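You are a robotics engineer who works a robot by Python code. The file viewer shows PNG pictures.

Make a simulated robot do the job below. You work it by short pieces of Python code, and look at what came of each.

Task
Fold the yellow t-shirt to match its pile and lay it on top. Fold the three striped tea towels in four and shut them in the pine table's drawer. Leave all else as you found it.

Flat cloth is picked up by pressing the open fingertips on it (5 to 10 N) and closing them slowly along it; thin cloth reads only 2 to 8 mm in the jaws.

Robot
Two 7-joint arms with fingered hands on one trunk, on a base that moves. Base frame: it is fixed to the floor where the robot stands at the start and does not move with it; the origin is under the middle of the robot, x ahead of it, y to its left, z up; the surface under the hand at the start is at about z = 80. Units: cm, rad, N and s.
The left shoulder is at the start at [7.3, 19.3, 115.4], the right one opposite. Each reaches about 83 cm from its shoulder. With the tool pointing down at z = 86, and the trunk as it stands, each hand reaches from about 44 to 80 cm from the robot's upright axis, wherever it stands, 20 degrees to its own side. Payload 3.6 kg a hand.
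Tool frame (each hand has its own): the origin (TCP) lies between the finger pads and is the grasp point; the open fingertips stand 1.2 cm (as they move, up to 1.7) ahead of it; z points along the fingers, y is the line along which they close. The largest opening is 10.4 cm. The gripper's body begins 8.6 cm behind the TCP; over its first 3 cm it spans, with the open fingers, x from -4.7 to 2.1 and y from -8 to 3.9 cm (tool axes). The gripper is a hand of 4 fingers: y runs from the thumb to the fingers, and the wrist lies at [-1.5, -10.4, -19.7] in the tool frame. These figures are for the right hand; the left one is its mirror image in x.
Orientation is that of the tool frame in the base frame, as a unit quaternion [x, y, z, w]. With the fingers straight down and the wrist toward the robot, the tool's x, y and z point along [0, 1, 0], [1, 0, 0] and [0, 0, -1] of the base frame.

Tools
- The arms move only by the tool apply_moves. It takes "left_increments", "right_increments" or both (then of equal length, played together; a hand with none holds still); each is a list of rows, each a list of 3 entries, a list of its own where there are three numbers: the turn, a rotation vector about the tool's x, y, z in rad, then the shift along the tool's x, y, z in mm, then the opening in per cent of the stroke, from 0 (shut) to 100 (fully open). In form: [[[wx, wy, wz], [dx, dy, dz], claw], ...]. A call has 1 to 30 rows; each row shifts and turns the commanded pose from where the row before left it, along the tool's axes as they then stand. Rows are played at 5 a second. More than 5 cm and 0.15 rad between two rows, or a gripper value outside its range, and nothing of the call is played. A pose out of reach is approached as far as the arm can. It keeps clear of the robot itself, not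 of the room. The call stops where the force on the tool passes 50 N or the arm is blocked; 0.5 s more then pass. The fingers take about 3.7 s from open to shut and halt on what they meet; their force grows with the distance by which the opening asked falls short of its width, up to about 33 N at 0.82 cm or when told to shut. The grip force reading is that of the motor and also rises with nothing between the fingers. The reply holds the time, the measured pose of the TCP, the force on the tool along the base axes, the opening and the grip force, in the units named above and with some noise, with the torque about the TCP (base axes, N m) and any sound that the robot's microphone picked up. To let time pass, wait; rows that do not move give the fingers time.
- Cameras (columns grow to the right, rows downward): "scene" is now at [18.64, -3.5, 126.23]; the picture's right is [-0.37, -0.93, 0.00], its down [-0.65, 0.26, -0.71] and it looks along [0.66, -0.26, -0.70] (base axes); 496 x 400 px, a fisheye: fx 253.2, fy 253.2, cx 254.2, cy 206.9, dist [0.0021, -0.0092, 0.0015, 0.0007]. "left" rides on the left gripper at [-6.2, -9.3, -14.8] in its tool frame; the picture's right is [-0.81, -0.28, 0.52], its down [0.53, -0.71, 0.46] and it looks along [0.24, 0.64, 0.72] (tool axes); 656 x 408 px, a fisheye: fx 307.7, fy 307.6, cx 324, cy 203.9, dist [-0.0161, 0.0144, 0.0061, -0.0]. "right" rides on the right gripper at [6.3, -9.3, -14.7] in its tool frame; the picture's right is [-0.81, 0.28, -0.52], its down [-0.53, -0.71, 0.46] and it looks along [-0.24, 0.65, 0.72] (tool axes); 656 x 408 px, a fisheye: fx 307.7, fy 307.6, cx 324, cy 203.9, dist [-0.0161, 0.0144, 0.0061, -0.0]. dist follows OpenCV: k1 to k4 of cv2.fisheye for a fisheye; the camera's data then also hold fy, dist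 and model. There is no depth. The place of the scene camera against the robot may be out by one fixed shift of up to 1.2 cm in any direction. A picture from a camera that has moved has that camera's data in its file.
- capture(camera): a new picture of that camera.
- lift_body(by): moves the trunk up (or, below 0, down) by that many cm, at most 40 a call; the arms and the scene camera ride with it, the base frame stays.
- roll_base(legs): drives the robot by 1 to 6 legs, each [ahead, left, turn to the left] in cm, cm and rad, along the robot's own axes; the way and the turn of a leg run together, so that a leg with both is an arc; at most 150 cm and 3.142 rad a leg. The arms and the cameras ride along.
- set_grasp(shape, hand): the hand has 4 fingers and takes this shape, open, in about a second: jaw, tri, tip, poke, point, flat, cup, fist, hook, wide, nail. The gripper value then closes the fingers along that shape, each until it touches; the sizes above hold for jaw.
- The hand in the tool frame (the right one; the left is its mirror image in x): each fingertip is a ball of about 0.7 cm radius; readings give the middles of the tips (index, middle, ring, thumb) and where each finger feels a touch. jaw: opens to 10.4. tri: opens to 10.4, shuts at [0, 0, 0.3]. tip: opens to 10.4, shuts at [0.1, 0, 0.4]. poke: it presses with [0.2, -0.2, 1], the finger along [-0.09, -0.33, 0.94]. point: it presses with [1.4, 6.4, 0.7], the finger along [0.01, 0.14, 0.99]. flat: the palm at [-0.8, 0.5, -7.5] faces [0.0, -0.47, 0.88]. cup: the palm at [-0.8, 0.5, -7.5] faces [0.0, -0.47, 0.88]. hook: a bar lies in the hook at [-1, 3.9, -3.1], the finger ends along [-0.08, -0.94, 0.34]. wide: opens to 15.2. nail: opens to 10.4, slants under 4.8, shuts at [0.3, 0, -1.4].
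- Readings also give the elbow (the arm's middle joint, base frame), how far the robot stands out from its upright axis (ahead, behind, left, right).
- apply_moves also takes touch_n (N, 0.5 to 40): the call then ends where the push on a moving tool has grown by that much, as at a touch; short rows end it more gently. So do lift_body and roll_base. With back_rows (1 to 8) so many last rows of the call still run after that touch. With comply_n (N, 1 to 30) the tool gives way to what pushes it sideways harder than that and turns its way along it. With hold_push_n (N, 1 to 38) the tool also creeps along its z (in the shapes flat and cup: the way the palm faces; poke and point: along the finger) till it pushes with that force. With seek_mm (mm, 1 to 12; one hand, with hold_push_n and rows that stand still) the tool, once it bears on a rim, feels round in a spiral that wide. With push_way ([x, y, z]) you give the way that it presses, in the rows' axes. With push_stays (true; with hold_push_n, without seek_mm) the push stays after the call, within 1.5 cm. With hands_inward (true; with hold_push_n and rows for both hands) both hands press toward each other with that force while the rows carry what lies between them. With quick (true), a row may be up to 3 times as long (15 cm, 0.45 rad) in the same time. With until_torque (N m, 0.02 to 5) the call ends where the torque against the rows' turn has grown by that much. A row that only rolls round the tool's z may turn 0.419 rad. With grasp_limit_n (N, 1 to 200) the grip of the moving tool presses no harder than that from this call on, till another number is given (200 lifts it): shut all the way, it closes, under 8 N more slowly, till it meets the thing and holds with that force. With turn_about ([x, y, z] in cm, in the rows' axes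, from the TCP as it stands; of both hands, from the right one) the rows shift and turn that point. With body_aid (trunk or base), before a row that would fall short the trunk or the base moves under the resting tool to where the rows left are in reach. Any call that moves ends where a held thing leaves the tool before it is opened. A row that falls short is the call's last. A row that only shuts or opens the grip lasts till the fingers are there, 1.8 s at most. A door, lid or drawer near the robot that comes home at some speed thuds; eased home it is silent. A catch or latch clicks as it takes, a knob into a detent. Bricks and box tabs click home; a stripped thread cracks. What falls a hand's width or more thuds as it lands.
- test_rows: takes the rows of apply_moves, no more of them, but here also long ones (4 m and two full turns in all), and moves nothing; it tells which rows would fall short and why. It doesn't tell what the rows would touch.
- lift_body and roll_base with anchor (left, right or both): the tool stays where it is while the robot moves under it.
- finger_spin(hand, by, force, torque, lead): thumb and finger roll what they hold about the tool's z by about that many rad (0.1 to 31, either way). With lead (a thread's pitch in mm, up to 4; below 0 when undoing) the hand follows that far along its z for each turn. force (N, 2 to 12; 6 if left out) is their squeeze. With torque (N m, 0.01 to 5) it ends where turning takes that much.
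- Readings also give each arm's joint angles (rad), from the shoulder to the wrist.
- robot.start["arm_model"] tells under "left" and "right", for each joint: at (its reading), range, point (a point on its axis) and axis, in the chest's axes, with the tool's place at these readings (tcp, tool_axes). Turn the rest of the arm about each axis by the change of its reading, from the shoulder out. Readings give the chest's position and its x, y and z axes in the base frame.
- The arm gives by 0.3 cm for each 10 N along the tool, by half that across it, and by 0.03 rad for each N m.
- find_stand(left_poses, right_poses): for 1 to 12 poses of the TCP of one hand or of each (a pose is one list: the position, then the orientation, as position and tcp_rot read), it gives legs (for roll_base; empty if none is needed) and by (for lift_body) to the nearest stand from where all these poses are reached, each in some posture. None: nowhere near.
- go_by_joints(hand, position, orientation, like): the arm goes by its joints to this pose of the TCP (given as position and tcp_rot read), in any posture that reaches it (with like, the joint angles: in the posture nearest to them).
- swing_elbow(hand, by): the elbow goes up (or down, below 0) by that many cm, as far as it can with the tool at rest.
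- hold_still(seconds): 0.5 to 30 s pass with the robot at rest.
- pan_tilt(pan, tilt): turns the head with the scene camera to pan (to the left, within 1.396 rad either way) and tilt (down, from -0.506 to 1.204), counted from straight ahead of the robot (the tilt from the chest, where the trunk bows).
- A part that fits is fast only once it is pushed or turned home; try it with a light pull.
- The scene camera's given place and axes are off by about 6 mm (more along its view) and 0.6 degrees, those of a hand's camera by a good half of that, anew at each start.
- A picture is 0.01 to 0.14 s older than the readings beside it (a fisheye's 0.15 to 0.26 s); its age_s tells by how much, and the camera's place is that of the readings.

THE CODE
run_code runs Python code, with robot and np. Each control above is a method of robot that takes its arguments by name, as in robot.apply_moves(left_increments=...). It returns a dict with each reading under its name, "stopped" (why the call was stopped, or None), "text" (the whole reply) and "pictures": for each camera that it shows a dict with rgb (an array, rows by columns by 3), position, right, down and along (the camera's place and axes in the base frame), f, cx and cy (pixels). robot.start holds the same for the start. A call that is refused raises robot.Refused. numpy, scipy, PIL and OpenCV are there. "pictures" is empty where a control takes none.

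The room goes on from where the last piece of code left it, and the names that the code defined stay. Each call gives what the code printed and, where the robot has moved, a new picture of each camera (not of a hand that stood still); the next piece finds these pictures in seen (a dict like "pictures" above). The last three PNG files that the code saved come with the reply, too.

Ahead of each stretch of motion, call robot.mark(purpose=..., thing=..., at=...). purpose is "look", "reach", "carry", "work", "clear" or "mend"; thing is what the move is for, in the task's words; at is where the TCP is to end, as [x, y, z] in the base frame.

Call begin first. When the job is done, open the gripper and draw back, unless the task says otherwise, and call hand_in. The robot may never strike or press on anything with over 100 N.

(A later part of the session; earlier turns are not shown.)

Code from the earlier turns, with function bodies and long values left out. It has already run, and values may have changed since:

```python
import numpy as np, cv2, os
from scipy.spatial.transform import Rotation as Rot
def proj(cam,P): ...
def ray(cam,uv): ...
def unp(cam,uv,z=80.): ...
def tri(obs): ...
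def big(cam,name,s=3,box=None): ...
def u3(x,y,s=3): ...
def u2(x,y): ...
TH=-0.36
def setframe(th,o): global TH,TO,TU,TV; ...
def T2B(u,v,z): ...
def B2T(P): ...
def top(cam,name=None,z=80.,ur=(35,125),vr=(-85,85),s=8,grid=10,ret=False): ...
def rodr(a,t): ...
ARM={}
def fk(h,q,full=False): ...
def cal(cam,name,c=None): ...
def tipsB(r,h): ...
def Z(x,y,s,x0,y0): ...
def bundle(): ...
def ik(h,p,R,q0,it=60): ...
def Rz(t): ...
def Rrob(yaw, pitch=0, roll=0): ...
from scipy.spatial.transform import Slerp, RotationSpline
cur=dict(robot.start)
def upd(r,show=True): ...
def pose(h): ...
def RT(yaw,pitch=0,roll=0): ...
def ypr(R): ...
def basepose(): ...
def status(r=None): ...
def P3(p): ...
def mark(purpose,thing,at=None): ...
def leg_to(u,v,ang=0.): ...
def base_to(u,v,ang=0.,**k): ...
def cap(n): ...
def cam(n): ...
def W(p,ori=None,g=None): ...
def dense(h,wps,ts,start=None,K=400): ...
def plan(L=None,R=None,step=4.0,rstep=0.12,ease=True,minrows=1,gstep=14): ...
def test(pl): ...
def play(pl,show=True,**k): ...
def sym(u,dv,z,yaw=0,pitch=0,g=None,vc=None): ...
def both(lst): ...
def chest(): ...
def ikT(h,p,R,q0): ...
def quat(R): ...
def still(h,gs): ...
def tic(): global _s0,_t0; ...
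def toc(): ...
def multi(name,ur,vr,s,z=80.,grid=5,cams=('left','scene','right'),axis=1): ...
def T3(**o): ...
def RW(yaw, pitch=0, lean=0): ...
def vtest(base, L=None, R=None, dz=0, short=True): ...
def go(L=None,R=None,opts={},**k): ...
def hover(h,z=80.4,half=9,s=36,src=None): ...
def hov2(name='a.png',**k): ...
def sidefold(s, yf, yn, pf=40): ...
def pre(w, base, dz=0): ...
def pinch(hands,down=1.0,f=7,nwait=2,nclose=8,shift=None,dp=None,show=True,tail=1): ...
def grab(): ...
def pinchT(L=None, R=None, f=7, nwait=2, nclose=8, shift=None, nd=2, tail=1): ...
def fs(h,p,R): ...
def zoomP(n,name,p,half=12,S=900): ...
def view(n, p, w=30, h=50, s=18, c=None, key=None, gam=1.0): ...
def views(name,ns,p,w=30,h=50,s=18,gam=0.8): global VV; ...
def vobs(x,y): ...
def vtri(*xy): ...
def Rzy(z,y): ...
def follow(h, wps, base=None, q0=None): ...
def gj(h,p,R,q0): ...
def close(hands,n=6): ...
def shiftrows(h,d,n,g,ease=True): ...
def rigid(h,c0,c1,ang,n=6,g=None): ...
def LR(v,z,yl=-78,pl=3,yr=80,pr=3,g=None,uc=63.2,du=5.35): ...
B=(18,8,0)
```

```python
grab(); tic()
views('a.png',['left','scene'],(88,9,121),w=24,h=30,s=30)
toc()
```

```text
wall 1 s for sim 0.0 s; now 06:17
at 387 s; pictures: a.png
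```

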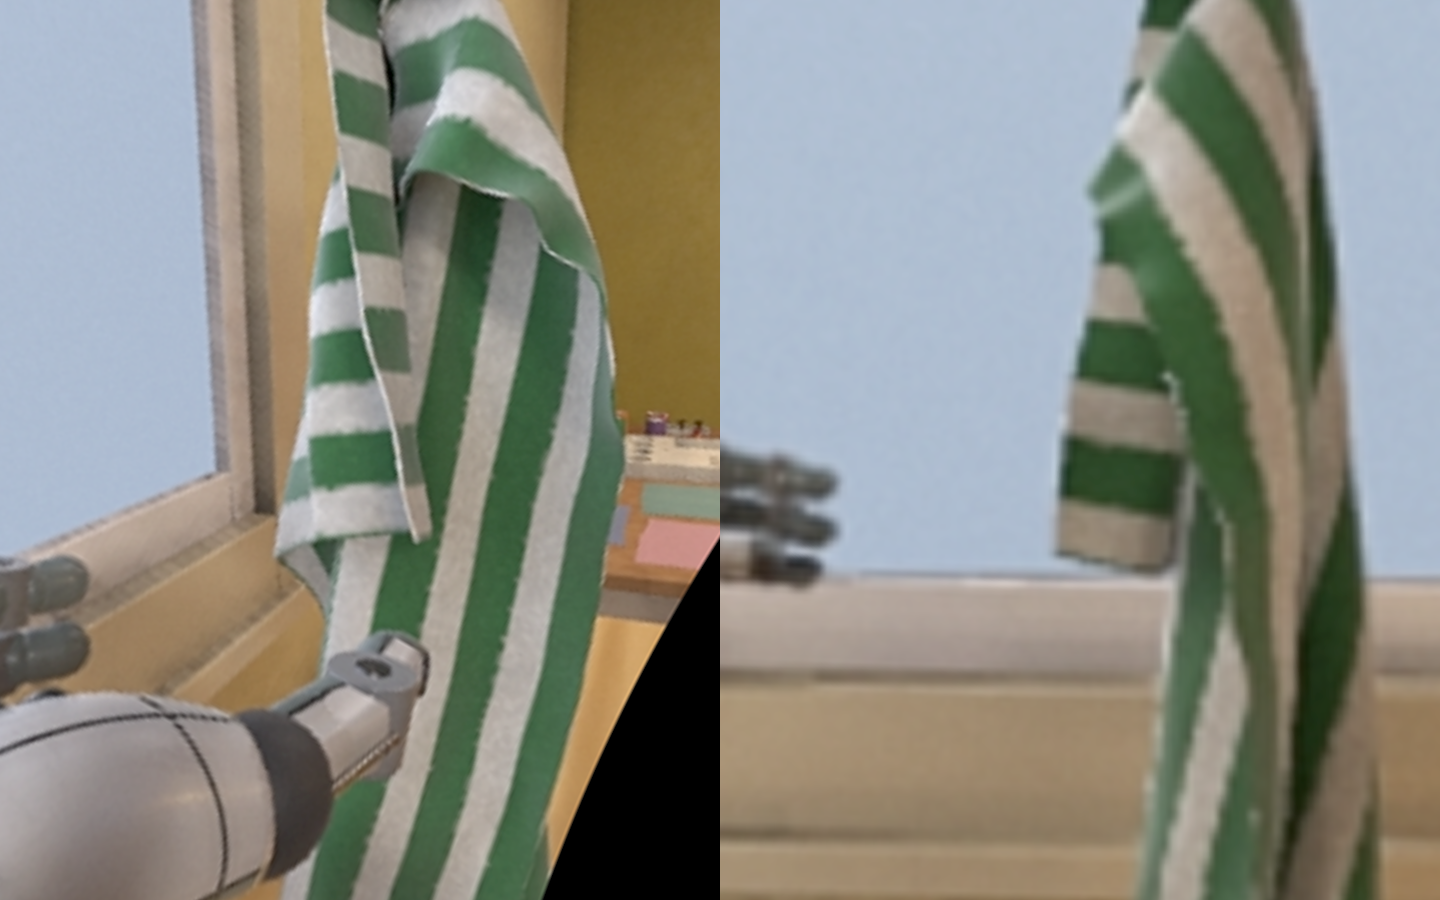

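```python
B_=vtri((417,541),(1057,555))
vtri((397,428),(1063,435)); vtri((362,308),(1085,320))
vtri((430,535),(1172,568)); vtri((415,425),(1178,452))
A_=vtri((408,178),(1090,188))
def vray(x,y,ts):
    c,uv=vobs(x,y); 
    return [B2T(unp(c,uv,z)).round(1) for z in ts]
print(vray(313,538,[117,117.5,118])); print(vray(277,555,[116.5,117,117.5]))
```

```text
[ 85.7   9.6 118.1] [[-1.7, 1.3], [0.2, -0.9]]
[ 86.5   9.5 121.8] [[-1.0, 0.7], [0.1, -0.5]]
[ 88.    8.8 125.5] [[-1.6, 1.2], [-0.0, -0.8]]
[ 86.4   5.9 117.3] [[0.2, -0.2], [-0.0, 0.1]]
[ 87.1   5.7 121.2] [[-1.3, 1.0], [0.1, -0.7]]
[ 86.5   8.6 129.6] [[-0.2, 0.1], [-0.0, -0.1]]
[array([ 90.7,   7. , 117. ]), array([ 90. ,   8.4, 117.5]), array([ 89.4,   9.8, 118. ])]
[array([ 91.7,   7.9, 116.5]), array([ 91.1,   9.2, 117. ]), array([ 90.4,  10.5, 117.5])]
at 387 s; pictures: none, as the robot has not moved
```

```python
tic()
mark('reach','green striped tea towel',(86.1,8.0,119.6))
go(L=[W((86.3,13.5,119.5),RW(0,0,-88),32),W((86.1,8.0,119.6),RW(0,0,-90),30)],step=2.5)
close(['left'],5)
toc()
```

```text
L [ 86.2   8.1 119.6] ypr [  0.  -0. -90.] w 3.02 gf 0.1 F [-0.9 -0.8  1.1] q [1.66, 0.47, -0.71, 1.33, 1.66, -0.61, 0.99] elb [ 52.  39. 106.]
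  R [ 87.2   4.3 137.6] ypr [15. 45. -1.] w 0.36 gf 11.3 F [-0.2 -0.2 -0.1] q [2.48, 0.39, -1.23, 1.25, 0.9, -1.0, 0.73] elb [ 52. -21. 128.]
  base [ 1.7488e+01  8.1780e+00 -6.0000e-03] t 388.8 chest [ 23.    8.  116.4]
  L [ 86.1   8.1 119.6] ypr [  0.  -0. -90.] w 0.5 gf 12.2 F [-0.9 -0.7  1.2] q [1.66, 0.47, -0.71, 1.33, 1.66, -0.61, 0.99] elb [ 52.  39. 106.]
  R [ 87.2   4.3 137.6] ypr [15. 45. -1.] w 0.36 gf 11.7 F [-0.4 -0.3 -0.2] q [2.48, 0.39, -1.23, 1.25, 0.9, -1.0, 0.73] elb [ 52. -21. 128.]
  base [ 1.7488e+01  8.1780e+00 -6.0000e-03] t 392.1 chest [ 23.    8.  116.4]
left [[-0.77, 0.9, 0.36], [0.91, 0.72, 0.17], [2.67, 0.49, 0.15], [-0.01, -0.49, 0.13]]
wall 37 s for sim 4.9 s; now 06:18
at 392 s; pictures: scene, left
```

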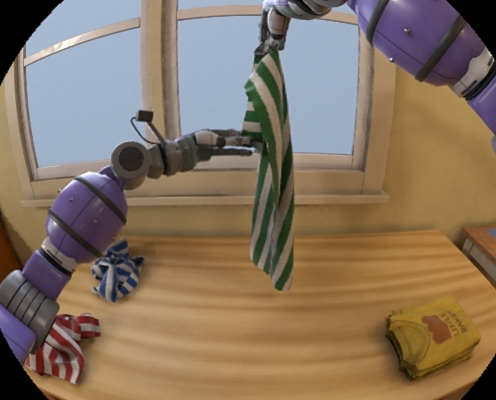

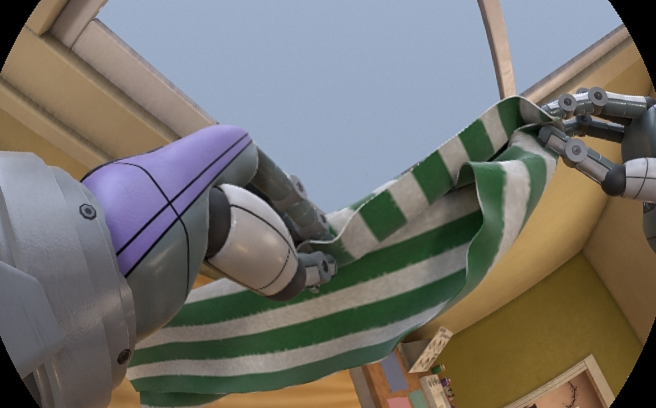

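```python
tic()
mark('carry','green striped tea towel',(73,16,137))
go(L=[W((83,15,124),RW(0,8,-60)),W((78,19.5,131),RW(0,18,-28)),W((73,17,137),RW(0,28,0))],
   R=[W((83,2,135),RW(8,35,18)),W((78,2,129),RW(3,18,48)),W((73,9,121),RW(0,0,85))],step=3.0,rstep=0.13)
toc()
```

```text
L [ 73.1  17.  137. ] ypr [-0. 28.  0.] w 0.36 gf 12.2 F [ 0.  -0.1 -0.5] q [2.66, 0.52, -1.16, 1.59, 1.09, -1.68, 0.95] elb [ 48.  40. 132.]
  R [ 73.    9.  121.1] ypr [-0. -0. 85.] w 0.2 gf 11.5 F [-0.8 -0.4 -0.4] q [1.69, 0.76, -0.86, 1.96, 1.22, -0.58, 1.73] elb [ 47. -31. 108.]
  base [ 1.7488e+01  8.1780e+00 -6.0000e-03] t 396.6 chest [ 23.    8.  116.3]
wall 36 s for sim 4.5 s; now 06:19
at 397 s; pictures: scene, right, left
```

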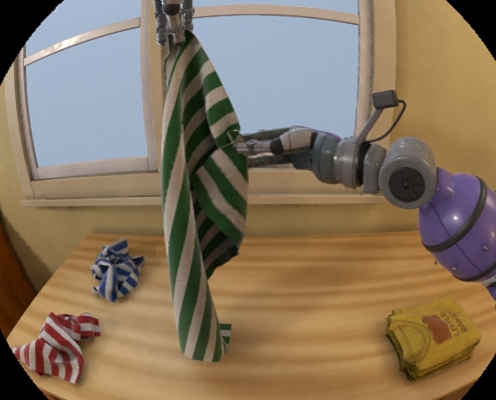

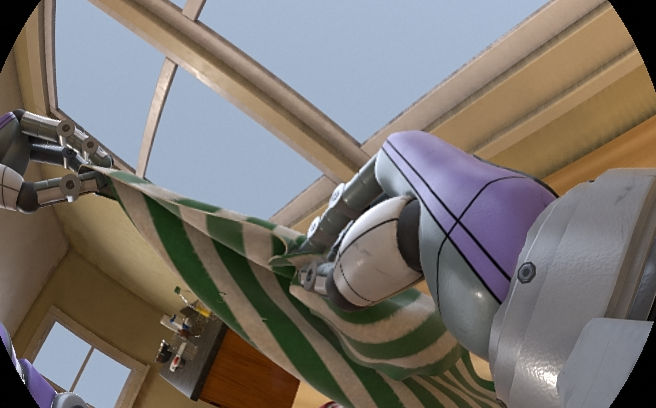

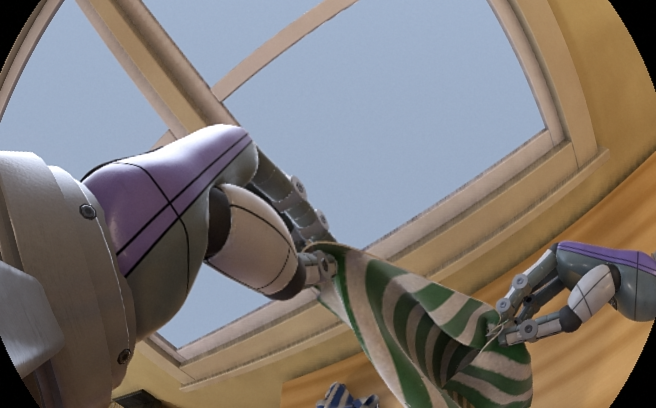

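```python
grab(); tic()
views('a.png',['left','scene','right'],(73,12,113),w=34,h=56,s=18)
toc()
```

```text
wall 1 s for sim 0.0 s; now 06:19
at 397 s; pictures: a.png
```

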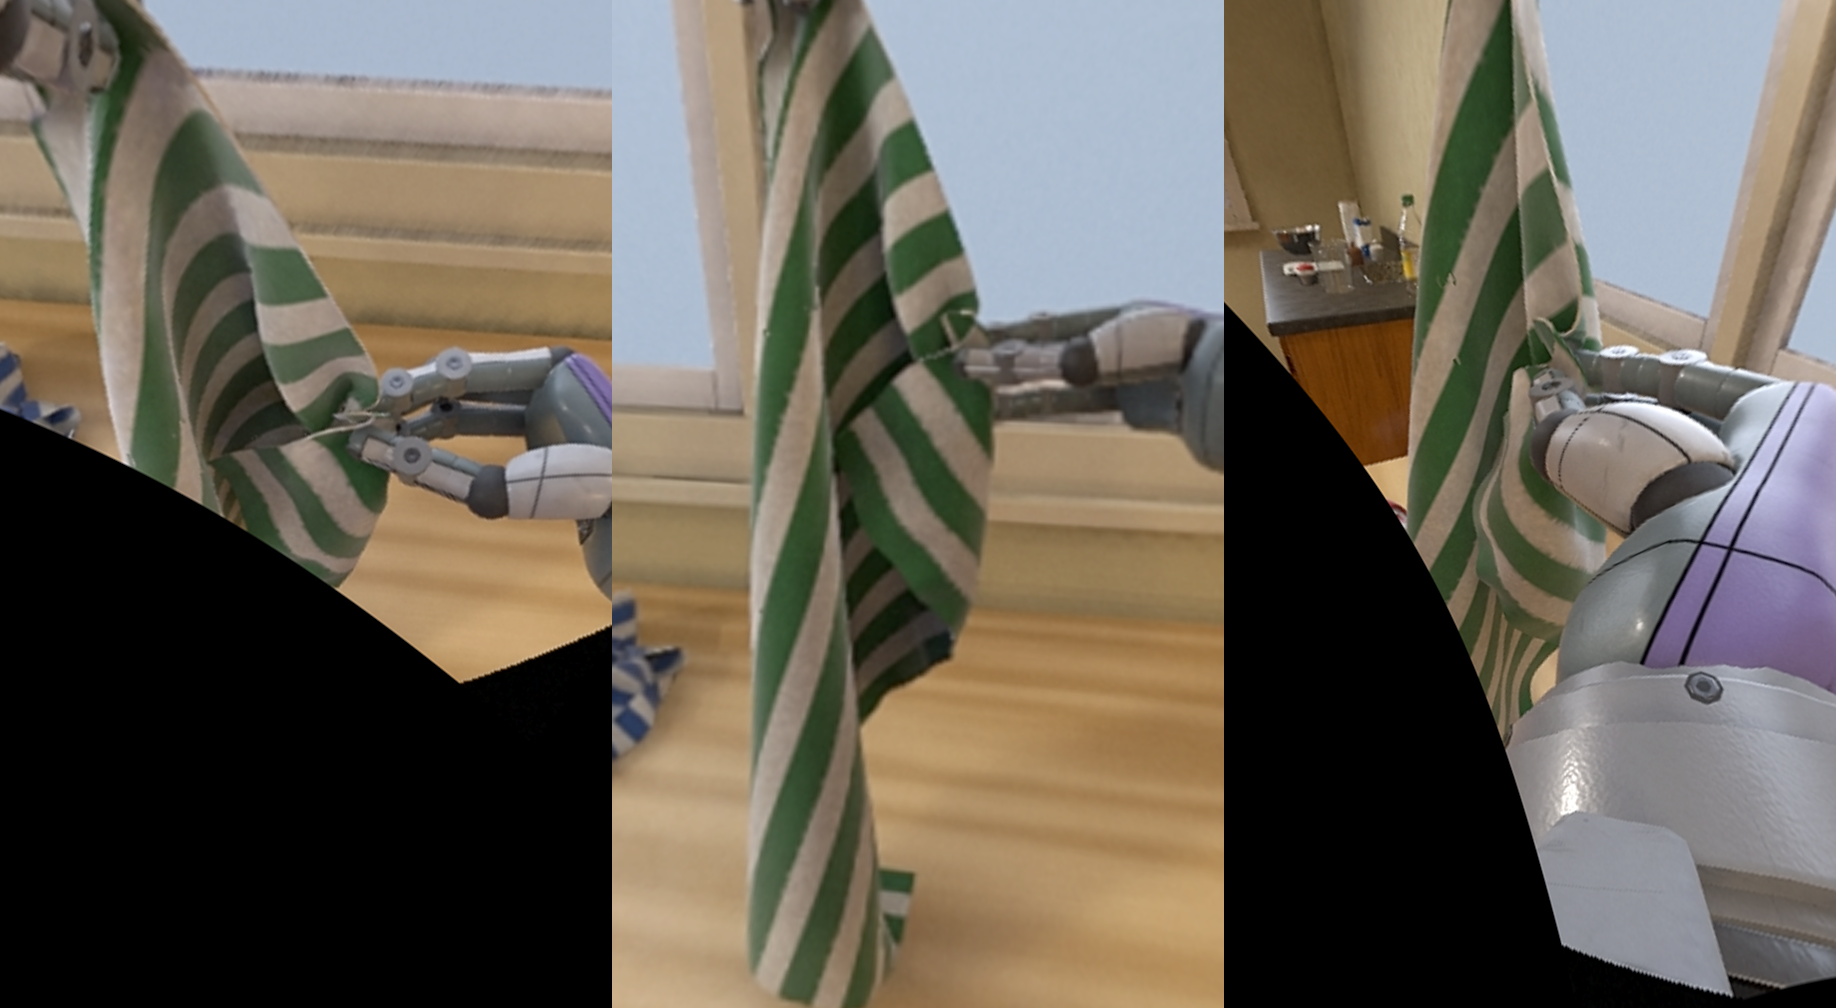

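```python
tic()
mark('reach','green striped tea towel',(72,2,108))
go(R=[W((73,9,121),RW(0,0,85),30),W((73,4,119),RW(0,0,85),50),W((72,0,108),RW(0,0,85),60)],step=3.0,gstep=10)
robot.hold_still(seconds=1.0)
toc()
```

```text
L [ 73.1  17.  137. ] ypr [-0. 28.  0.] w 0.36 gf 11.7 F [ 0.2  0.1 -0.5] q [2.65, 0.52, -1.16, 1.59, 1.09, -1.68, 0.95] elb [ 48.  40. 132.]
  R [ 72.1  -0.  108. ] ypr [-0.  0. 85.] w 6.01 gf 0.0 F [-0.9 -0.3 -0.1] q [1.24, 0.99, -0.74, 1.94, 1.83, -0.35, 0.91] elb [ 38. -36. 103.]
  base [ 1.7488e+01  8.1780e+00 -6.0000e-03] t 400.1 chest [ 23.    8.  116.3]
wall 30 s for sim 3.5 s; now 06:20
at 401 s; pictures: scene, right
```

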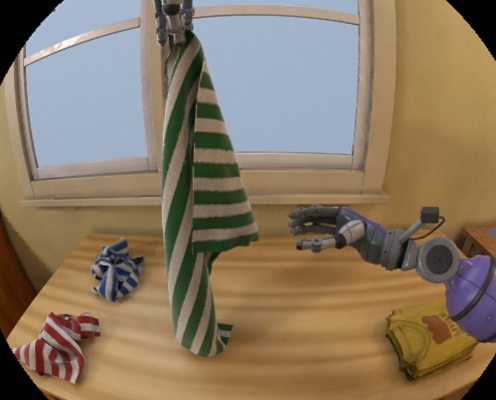

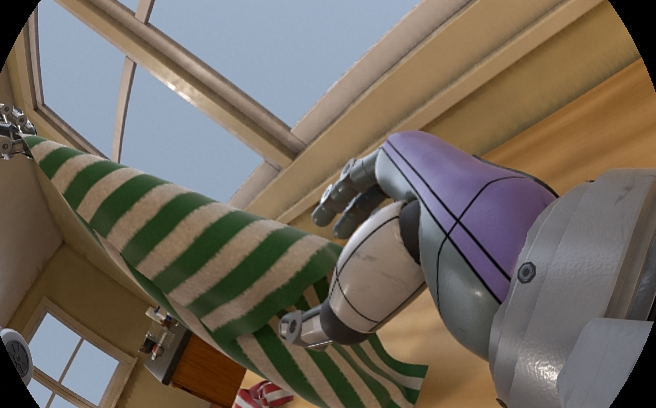

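```python
grab(); tic()
views('a.png',['scene','right'],(73,14,110),w=34,h=50,s=22)
toc()
```

```text
wall 1 s for sim 0.0 s; now 06:20
at 401 s; pictures: a.png
```

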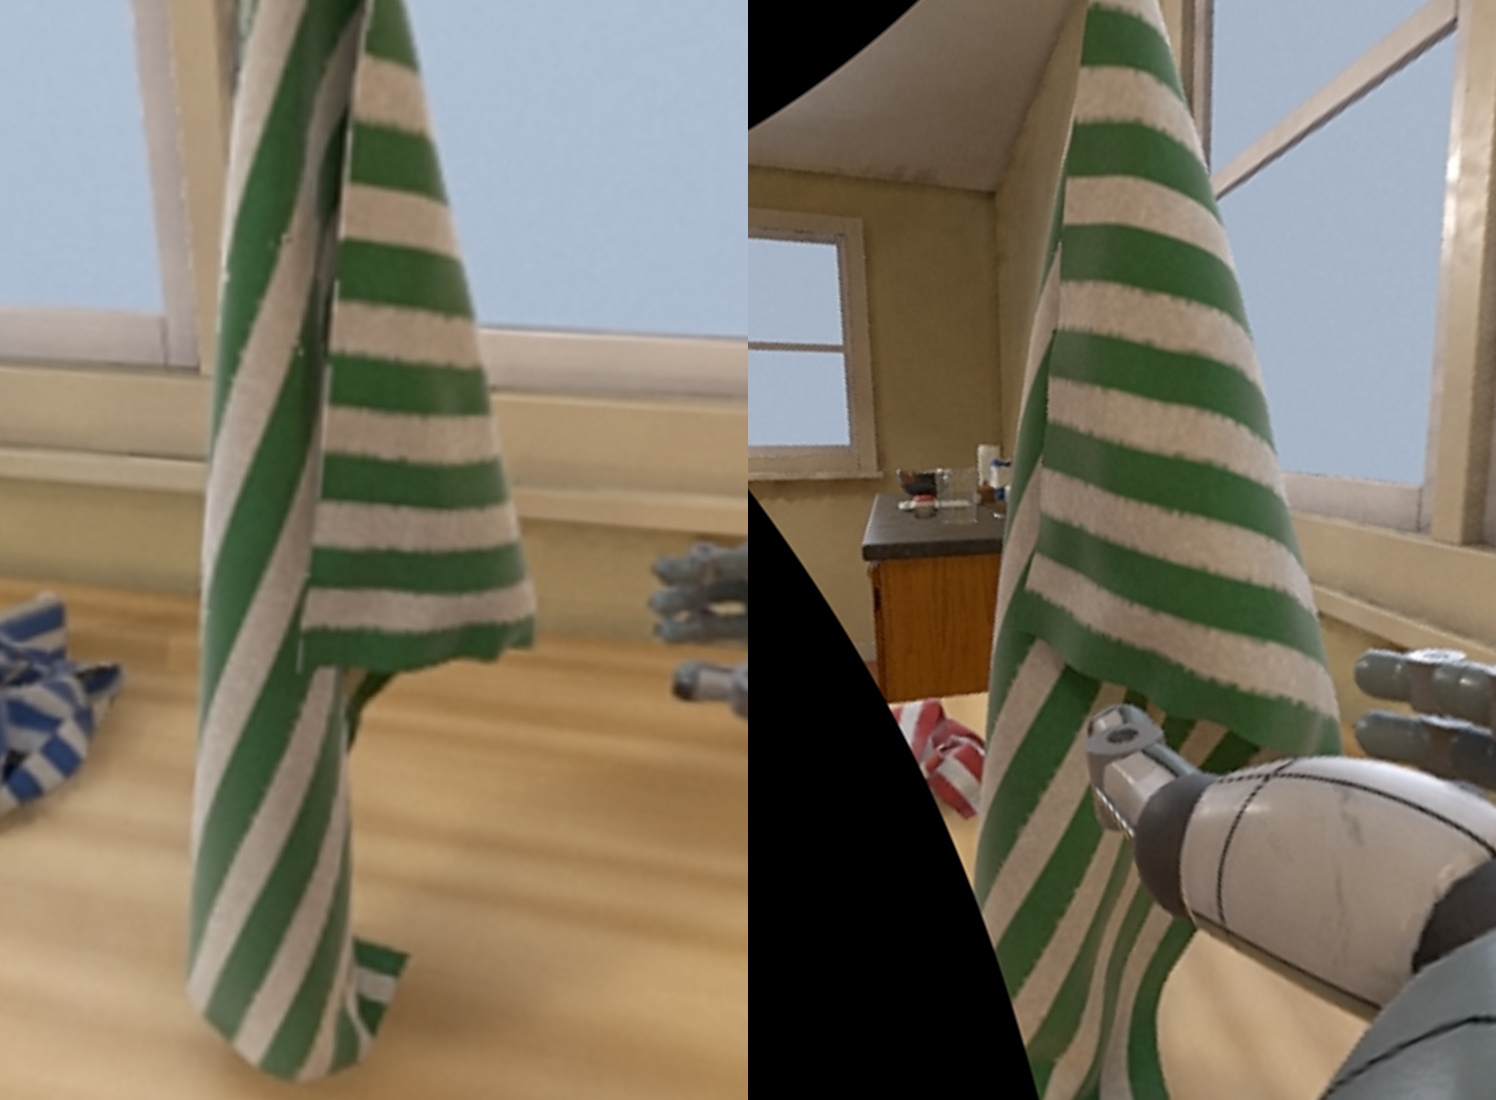

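```python
A_=vtri((298,672),(1020,632))
vtri((303,630),(1027,587)); vtri((313,547),(1041,511)); vtri((323,457),(1045,421)); vtri((335,302),(1060,280))
print('lower edge'); vtri((400,671),(1115,690)); vtri((497,655),(1290,752))
print('body'); vtri((336,668),(1066,665)); vtri((232,1043),(1040,1095))
print('bottom corner'); 
c,uv=vobs(408,955); print(B2T(unp(c,uv,80.3)))
big(cap('left'),'b.png',2)
```

```text
[ 68.7  16.6 105.8] [[0.0, 0.3], [-0.2, -0.4]]
[ 69.   16.3 108. ] [[-0.0, -0.4], [0.3, 0.5]]
[ 69.7  16.  111.7] [[-0.0, -0.1], [0.1, 0.1]]
[ 69.9  15.4 115.7] [[0.0, -0.3], [0.2, 0.4]]
[ 70.5  15.  121.6] [[0.1, -0.3], [0.2, 0.3]]
lower edge
[ 72.2  12.6 103.9] [[0.0, 0.2], [-0.2, -0.3]]
[ 78.3   8.2 101.7] [[-0.2, -1.9], [1.9, 3.1]]
body
[ 70.8  15.3 104.5] [[0.2, 1.4], [-1.2, -1.9]]
[70.7 22.6 73.3] [[1.5, 2.7], [-2.6, -3.4]]
bottom corner
[74.8473104  12.13921745 80.3       ]
at 403 s; pictures: b.png
```

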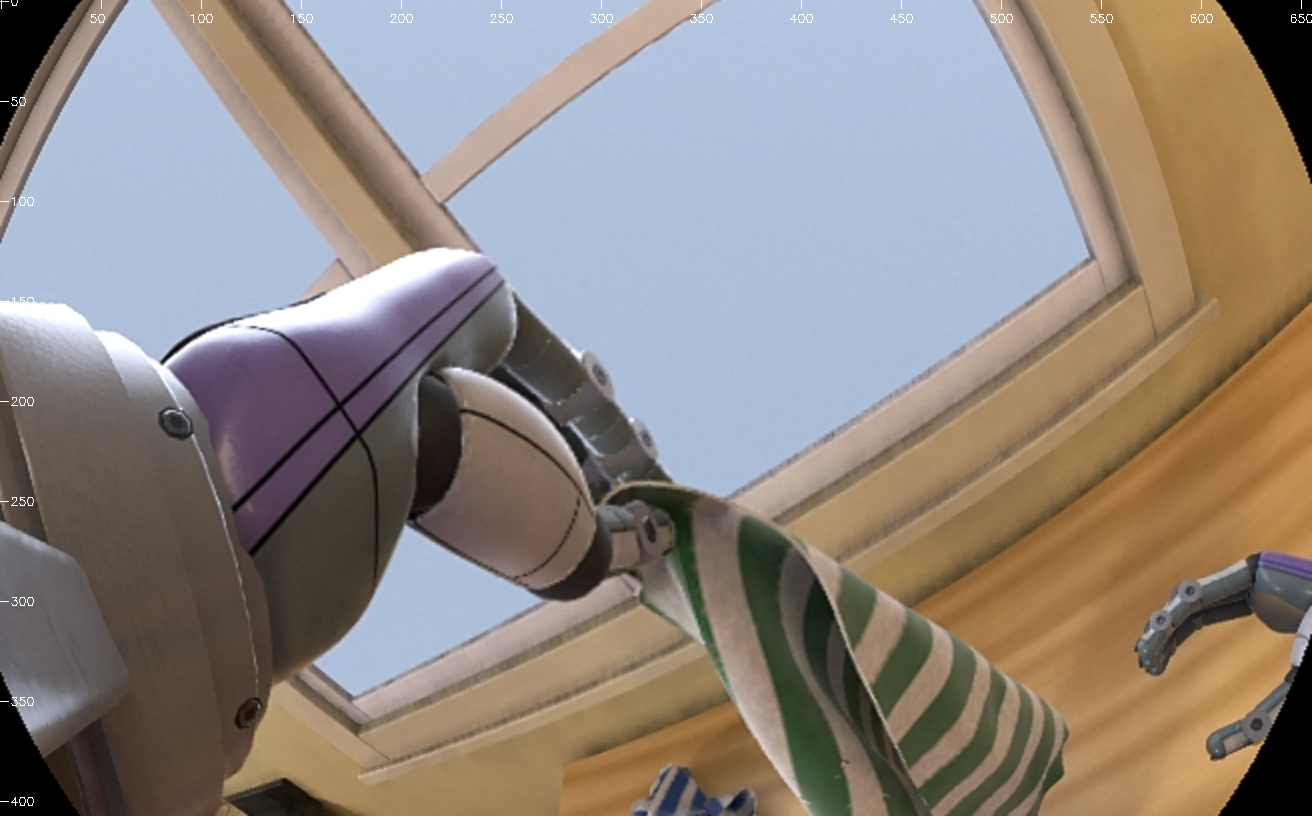

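```python
print(ARM['left']['rng']); print(ARM['right']['rng']); print(cur['trunk travel left (down, up)'])
for yaw in [60,80,100,120,-120,-150,-180]:
    ok=[]
    for pos in [(66,22,136),(66,35,134),(72,10,134),(62,28,130)]:
        for rp in [-25,0,25,45]:
            for wp in [0,30,60]:
                Rm=Rz(TH)@rodr(np.array([0,1.,0]),-np.radians(wp))@Rrob(np.radians(yaw),np.radians(rp))
                Rh=Rz(TH)@rodr(np.array([0,1.,0]),-np.radians((wp+28)/2))@Rrob(np.radians(yaw/2),np.radians(rp/2))
                e,q,_=follow('left',[W(pos,Rh),W(pos,Rm)])
                if e<0.01: ok.append((pos,rp,wp,q.tolist()))
    print(yaw,len(ok),ok[:3])
```

```text
[[-1.15192  2.96706]
 [-0.40143  2.56563]
 [-2.56563  2.56563]
 [ 0.03491  2.51327]
 [-2.86234  2.86234]
 [-2.00713  2.00713]
 [-3.00197  3.00197]]
[[-1.15192  2.96706]
 [-0.40143  2.56563]
 [-2.56563  2.56563]
 [ 0.03491  2.51327]
 [-2.86234  2.86234]
 [-2.00713  2.00713]
 [-3.00197  3.00197]]
[-38.7, 14.9]
60 10 [((66, 22, 136), -25, 60, [2.81, 0.78, -1.28, 2.01, 1.22, -1.85, 2.2]), ((66, 35, 134), -25, 30, [2.94, 0.9, -1.48, 1.54, 1.55, -1.96, 1.66]), ((66, 35, 134), -25, 60, [2.5, 1.12, -0.95, 2.06, 1.15, -1.8, 1.85])]
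80 5 [((66, 22, 136), -25, 60, [2.79, 0.76, -1.26, 2.0, 1.26, -1.92, 2.56]), ((66, 35, 134), -25, 60, [2.48, 1.09, -0.92, 2.06, 1.17, -1.89, 2.21]), ((72, 10, 134), -25, 30, [2.85, 0.2, -1.48, 1.13, 1.57, -1.95, 2.32])]
100 4 [((66, 22, 136), -25, 60, [2.83, 0.74, -1.3, 1.98, 1.35, -1.93, 2.93]), ((66, 35, 134), -25, 60, [2.63, 1.11, -1.1, 2.05, 1.27, -1.87, 2.61]), ((72, 10, 134), -25, 30, [2.88, 0.18, -1.53, 1.09, 1.67, -1.96, 2.66])]
120 1 [((66, 35, 134), -25, 60, [2.65, 1.09, -1.12, 2.03, 1.35, -1.89, 2.97])]
-120 26 [((66, 22, 136), -25, 30, [2.83, 0.49, -1.27, 1.26, 1.86, -1.94, -1.18]), ((66, 22, 136), -25, 60, [2.72, 0.7, -1.13, 1.86, 1.49, -1.71, -1.01]), ((66, 22, 136), 0, 30, [2.8, 0.54, -1.32, 1.02, 2.22, -1.89, -1.34])]
-150 14 [((66, 22, 136), -25, 30, [2.94, 0.49, -1.47, 1.26, 2.0, -1.94, -1.71]), ((66, 22, 136), -25, 60, [2.72, 0.68, -1.14, 1.85, 1.52, -1.8, -1.49]), ((66, 22, 136), 0, 60, [2.67, 0.6, -1.02, 1.46, 1.81, -1.94, -1.7])]
-180 9 [((66, 22, 136), -25, 60, [2.73, 0.68, -1.16, 1.88, 1.51, -1.9, -1.97]), ((66, 22, 136), 0, 60, [2.94, 0.53, -1.45, 1.4, 1.92, -1.98, -2.17]), ((66, 35, 134), -25, 60, [2.61, 1.04, -1.05, 1.95, 1.51, -1.87, -2.27])]
at 403 s; pictures: none, as the robot has not moved
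```

```python
def RA(az,tilt,el=0,side=1):
    # tool y at azimuth az (elevation el), tool z tilted from straight down by tilt toward azimuth az+90*side
    return Rz(TH)@Rz(np.radians(az))@rodr(np.array([1.,0,0]),np.radians(tilt*side))@Rrob(0,np.radians(el))
def marg(h,q): 
    r=ARM[h]['rng']; return np.minimum(q-r[:,0],r[:,1]-q).min()
p0,R0l=pose('left')
res=[]
for az in [50,65,80]:
  for pos in [(72,12,139),(76,10,139),(72,20,139),(78,18,139)]:
    for tilt in [30,50,70]:
      for el in [-25,-10,5]:
        Rm=RA(az,tilt,el,-1); Rh=Slerp([0,1],Rot.from_matrix([R0l,Rm]))(0.5).as_matrix()
        e,q,_=follow('left',[W(pos,Rh),W(pos,Rm)])
        if e<0.01: res.append((az,round(marg('left',q),2),pos,tilt,el,q.tolist()))
for az in [50,65,80]:
    for x in sorted([r for r in res if r[0]==az],key=lambda r:-r[1])[:4]: print(x)
print('R')
p0,R0r=pose('right')
for az in [-90,-75,-60]:
  for pos in [(68,8,109),(72,6,109),(72,14,109)]:
    for tilt in [60,85]:
        Rm=RA(az,tilt,0,1); Rh=Slerp([0,1],Rot.from_matrix([R0r,Rm]))(0.5).as_matrix()
        e,q,pts=follow('right',[W((66,0,108),Rh),W(pos,Rm)])
        print(az,pos,tilt,e,round(marg('right',q),2),q.tolist(),pts)
```

```text
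(50, np.float64(0.68), (78, 18, 139), 70, -25, [2.29, 0.68, -0.8, 1.56, 1.24, -1.33, 1.87])
(50, np.float64(0.62), (76, 10, 139), 70, -25, [2.31, 0.53, -0.83, 1.63, 1.11, -1.39, 2.06])
(50, np.float64(0.61), (72, 20, 139), 70, -25, [2.29, 0.82, -0.76, 1.77, 1.32, -1.4, 1.96])
(50, np.float64(0.55), (72, 12, 139), 70, -25, [2.31, 0.62, -0.8, 1.78, 1.17, -1.46, 2.12])
(65, np.float64(0.52), (78, 18, 139), 70, -25, [2.34, 0.64, -0.88, 1.67, 1.0, -1.49, 2.16])
(65, np.float64(0.42), (76, 10, 139), 70, -25, [2.38, 0.47, -0.92, 1.7, 0.91, -1.59, 2.32])
(65, np.float64(0.42), (72, 20, 139), 70, -25, [2.37, 0.77, -0.83, 1.87, 1.1, -1.59, 2.25])
(65, np.float64(0.34), (72, 12, 139), 70, -25, [2.4, 0.55, -0.88, 1.84, 0.98, -1.67, 2.37])
(80, np.float64(0.3), (78, 18, 139), 70, -25, [2.41, 0.55, -0.97, 1.7, 0.81, -1.71, 2.38])
(80, np.float64(0.2), (76, 10, 139), 70, -25, [2.45, 0.36, -1.01, 1.67, 0.76, -1.81, 2.51])
(80, np.float64(0.18), (72, 20, 139), 70, -25, [2.45, 0.66, -0.92, 1.9, 0.92, -1.83, 2.46])
(80, np.float64(0.13), (78, 18, 139), 70, 5, [2.84, 0.34, -1.64, 1.53, 0.92, -1.88, 2.76])
R
-90 (68, 8, 109) 60 0.548 0.03 [2.24, 0.14, -1.59, 1.91, 0.76, -1.98, 2.97] [[55.0, -13.0, 120.0], [53.0, 16.0, 119.0]]
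-90 (68, 8, 109) 85 0.166 0.14 [0.98, -0.26, -0.94, 1.95, -1.38, -1.81, 2.25] [[40.0, -1.0, 90.0], [48.0, 18.0, 109.0]]
-90 (72, 6, 109) 60 0.419 0.03 [2.18, 0.19, -1.57, 1.84, 0.65, -1.98, 2.97] [[56.0, -15.0, 119.0], [56.0, 14.0, 119.0]]
-90 (72, 6, 109) 85 0.166 0.19 [1.04, -0.21, -0.85, 1.9, -1.27, -1.75, 2.29] [[42.0, -3.0, 90.0], [52.0, 16.0, 109.0]]
-90 (72, 14, 109) 60 0.409 0.03 [2.21, -0.12, -1.59, 1.5, 0.68, -1.98, 2.97] [[55.0, -5.0, 119.0], [57.0, 24.0, 119.0]]
-90 (72, 14, 109) 85 0.166 0.04 [1.25, -0.3, -1.04, 1.62, -1.16, -1.97, 2.46] [[45.0, 0.0, 95.0], [52.0, 24.0, 109.0]]
-75 (68, 8, 109) 60 0.329 0.03 [2.15, 0.29, -1.53, 2.14, 0.6, -1.98, 2.97] [[55.0, -18.0, 118.0], [50.0, 11.0, 118.0]]
-75 (68, 8, 109) 85 0.136 0.14 [0.77, -0.26, -0.83, 2.18, -1.24, -1.46, 2.1] [[34.0, -1.0, 87.0], [46.0, 13.0, 109.0]]
-75 (72, 6, 109) 60 0.196 0.03 [2.14, 0.33, -1.54, 2.06, 0.55, -1.98, 2.97] [[55.0, -19.0, 117.0], [53.0, 10.0, 118.0]]
-75 (72, 6, 109) 85 0.136 0.19 [0.85, -0.21, -0.71, 2.12, -1.12, -1.41, 2.11] [[37.0, -3.0, 88.0], [50.0, 11.0, 109.0]]
-75 (72, 14, 109) 60 0.232 0.03 [2.15, 0.06, -1.54, 1.81, 0.56, -1.98, 2.97] [[56.0, -10.0, 117.0], [54.0, 18.0, 118.0]]
-75 (72, 14, 109) 85 0.136 0.18 [1.09, -0.22, -0.97, 1.88, -1.09, -1.69, 2.33] [[43.0, -2.0, 91.0], [50.0, 19.0, 109.0]]
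-60 (68, 8, 109) 60 0.093 0.03 [2.13, 0.4, -1.52, 2.29, 0.53, -1.98, 2.97] [[54.0, -21.0, 117.0], [48.0, 7.0, 118.0]]
-60 (68, 8, 109) 85 0.069 0.16 [0.78, -0.09, -0.76, 2.35, -0.86, -1.38, 2.01] [[35.0, -7.0, 86.0], [46.0, 7.0, 109.0]]
-60 (72, 6, 109) 60 0.093 0.04 [2.15, 0.46, -1.55, 2.22, 0.51, -1.91, 2.96] [[54.0, -23.0, 117.0], [51.0, 6.0, 118.0]]
-60 (72, 6, 109) 85 0.069 0.24 [0.86, -0.03, -0.65, 2.27, -0.73, -1.34, 2.03] [[37.0, -9.0, 87.0], [50.0, 5.0, 109.0]]
-60 (72, 14, 109) 60 0.093 0.05 [1.29, -0.18, -0.83, 2.02, -0.55, -1.96, 1.91] [[47.0, -4.0, 95.0], [51.0, 14.0, 118.0]]
-60 (72, 14, 109) 85 0.069 0.19 [0.89, -0.21, -0.79, 2.08, -0.92, -1.34, 2.11] [[38.0, -3.0, 88.0], [50.0, 13.0, 109.0]]
at 403 s; pictures: none, as the robot has not moved
```

```python
for tl,el in [(35,0),(45,-10),(55,-15)]:
    L=[W((80,12,139),RA(45,tl,el,-1))]; R=[W((70,2,109.5),RA(-50,85,0,1),60)]
    e,q,_=follow('left',L); print(tl,el,e,q,marg('left',q))
    print(vtest(basepose(),L=L,R=R+[]))
print(follow('right',[W((70,2,109.5),RA(-50,85,0,1)),W((78,9,109.5),RA(-55,85,0,1))]))
print(np.round(Rz(-TH)@RA(-50,85,0,1),2)); print(np.round(Rz(-TH)@RA(45,45,-10,-1),2))
```

```text
35 0 0.0 [ 2.68  0.15 -1.13  0.89  1.03 -1.78  1.6 ] 0.22713000000000005
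every row is in reach
45 -10 0.0 [ 2.59  0.28 -1.02  1.06  1.13 -1.68  1.69] 0.32713000000000014
every row is in reach
55 -15 0.0 [ 2.48  0.4  -0.94  1.25  1.15 -1.55  1.79] 0.45713000000000004
every row is in reach
(np.float64(0.0), array([ 1.03, -0.01, -0.63,  2.05, -0.58, -1.24,  2.11]), [[42.0, -9.0, 89.0], [56.0, 6.0, 110.0]])
[[ 0.07  0.64  0.76]
 [ 0.06 -0.77  0.64]
 [ 1.    0.   -0.09]]
[[-0.5   0.78  0.37]
 [ 0.5   0.61 -0.62]
 [-0.71 -0.12 -0.7 ]]
at 403 s; pictures: scene
```

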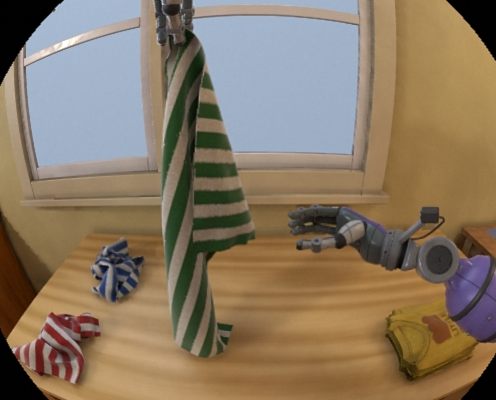

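```python
tic()
mark('reach','green striped tea towel',(70,2,109.5))
go(L=[W((80,12,140),RA(50,42,-5,-1))],R=[W((70,1.5,110),RA(-48,85,0,1),50)],step=2,rstep=0.09)
r=upd(robot.hold_still(seconds=1.0),False)
toc()
```

```text
L [ 80.  12. 140.] ypr [ 47.  -3. -43.] w 0.36 gf 12.5 F [-0.1 -0.   0.3] q [2.64, 0.19, -1.05, 0.98, 1.0, -1.77, 1.73] elb [ 51.  30. 133.]
  R [ 70.    1.5 110.1] ypr [-48.  -0.  85.] w 5.25 gf 0.0 F [-0.6 -0.   0.3] q [0.95, 0.41, -0.58, 2.47, -0.25, -1.34, 2.18] elb [ 39. -22.  90.]
  base [ 1.7488e+01  8.1780e+00 -6.0000e-03] t 406.2 chest [ 23.    8.  116.4]
wall 29 s for sim 7.2 s; now 06:23
at 408 s; pictures: scene, right, left
```

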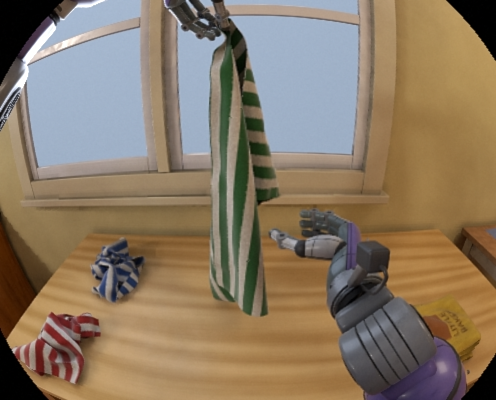

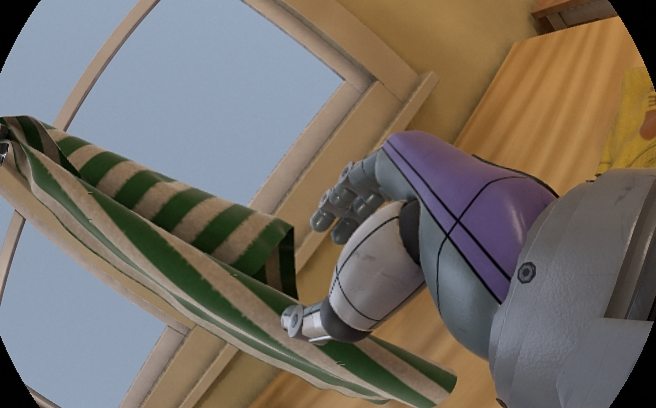

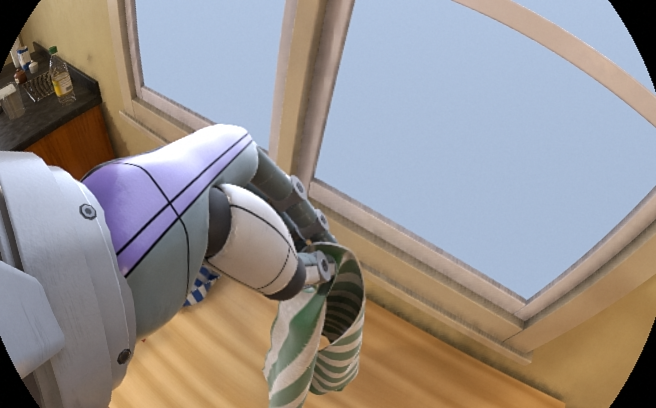

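```python
grab(); tic()
views('a.png',['scene','right'],(78,10,112),w=28,h=34,s=28)
toc()
```

```text
wall 1 s for sim 0.0 s; now 06:24
at 408 s; pictures: a.png
```

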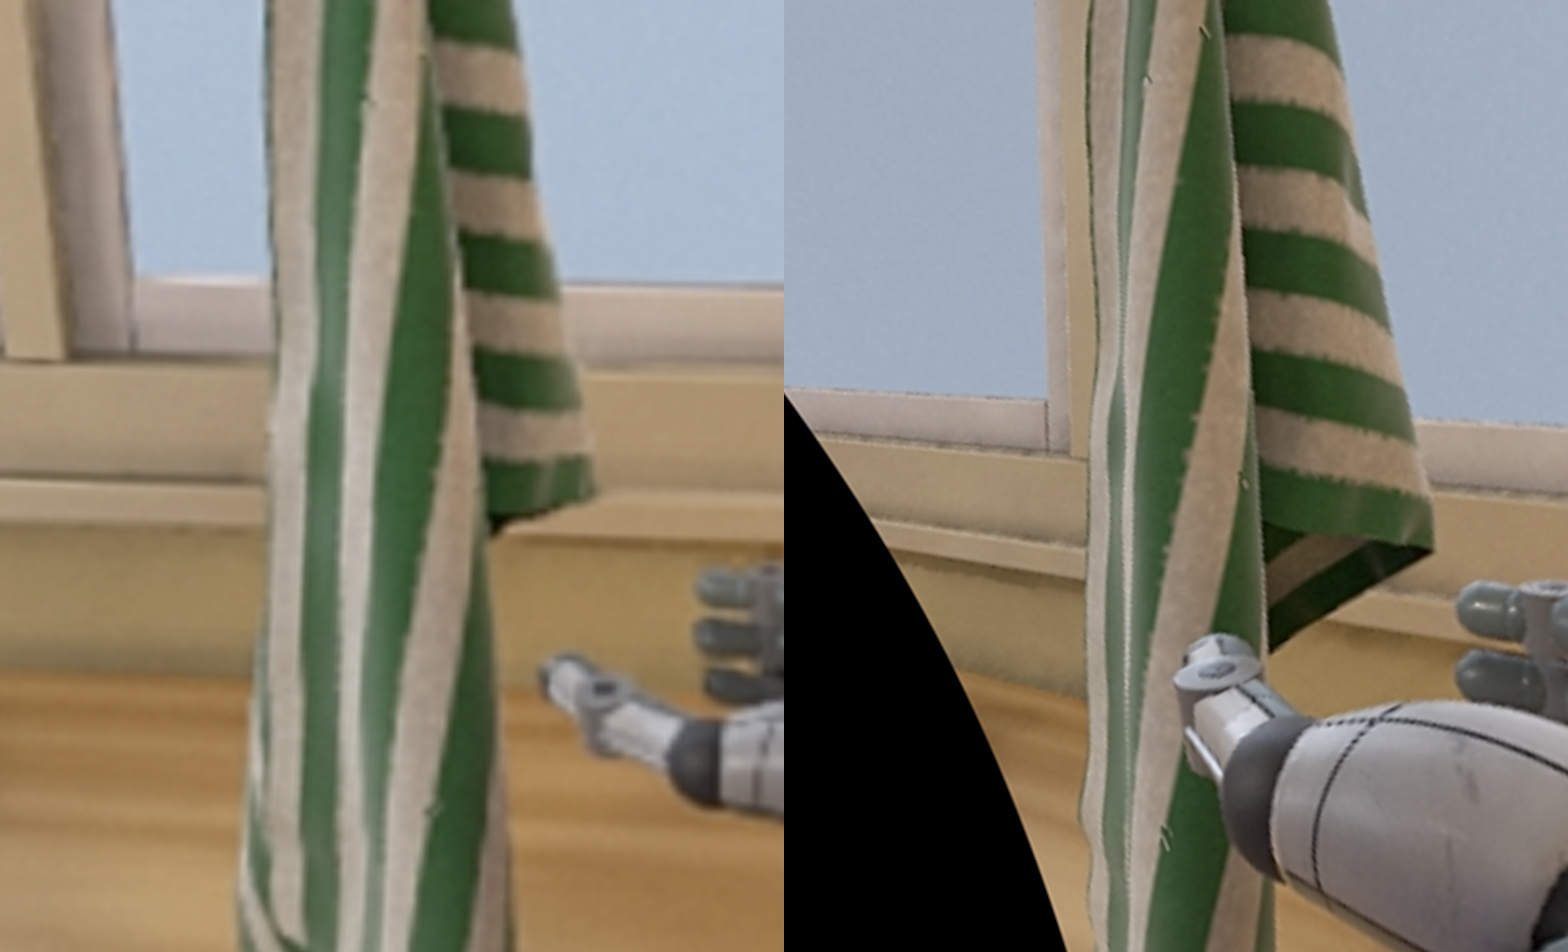

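```python
tic()
mark('mend','green striped tea towel',(88,23,88))
go(L=[W((70,10,136),RA(35,25,8,-1)),W((66,9,122),RW(18,25,0)),W((74,14,106),RW(10,22,0)),W((88,23,88),RW(5,20,0))],
   R=[W((68,-10,107),RA(-25,60,0,1),40),W((66,-14,102),RA(0,30,3,1),40),W((67,-11,98),RT(25,3),40),W((68,-6,95),RT(50,3),40)],step=3.5,rstep=0.13)
toc()
```

```text
L [87.8 23.  87.9] ypr [ 5. 20. -2.] w 0.38 gf 12.4 F [-0.2  0.   0.1] q [2.01, 0.62, -1.87, 1.49, 0.45, -0.88, 1.59] elb [ 52.  43. 113.]
  R [68. -6. 95.] ypr [50.  3. -0.] w 4.19 gf 0.1 F [-0.2 -0.9  0. ] q [1.39, 0.88, -0.72, 2.0, 1.28, -1.28, -0.01] elb [ 42. -34. 103.]
  base [ 1.7488e+01  8.1780e+00 -6.0000e-03] t 413.4 chest [ 23.    8.  116.4]
wall 54 s for sim 6.1 s; now 06:25
at 414 s; pictures: scene, right, left
```

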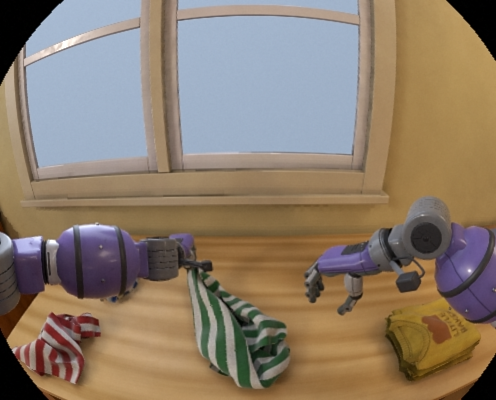

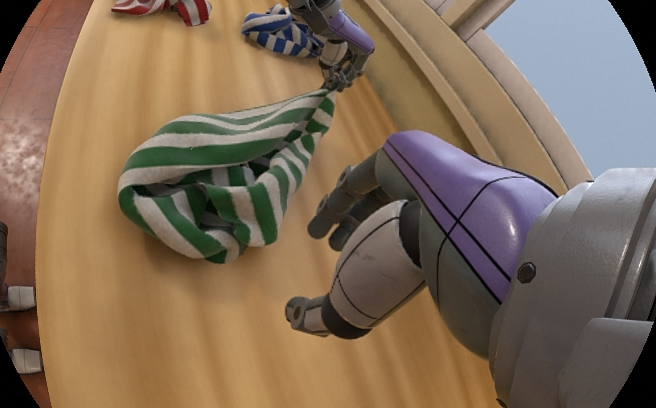

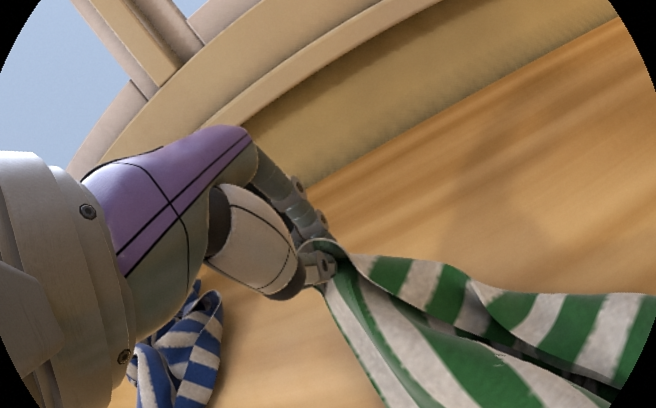

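```python
grab(); tic()
views('a.png',['scene','right'],(73,12,83),w=36,h=34,s=26)
toc()
```

```text
wall 1 s for sim 0.0 s; now 06:25
at 414 s; pictures: a.png
```

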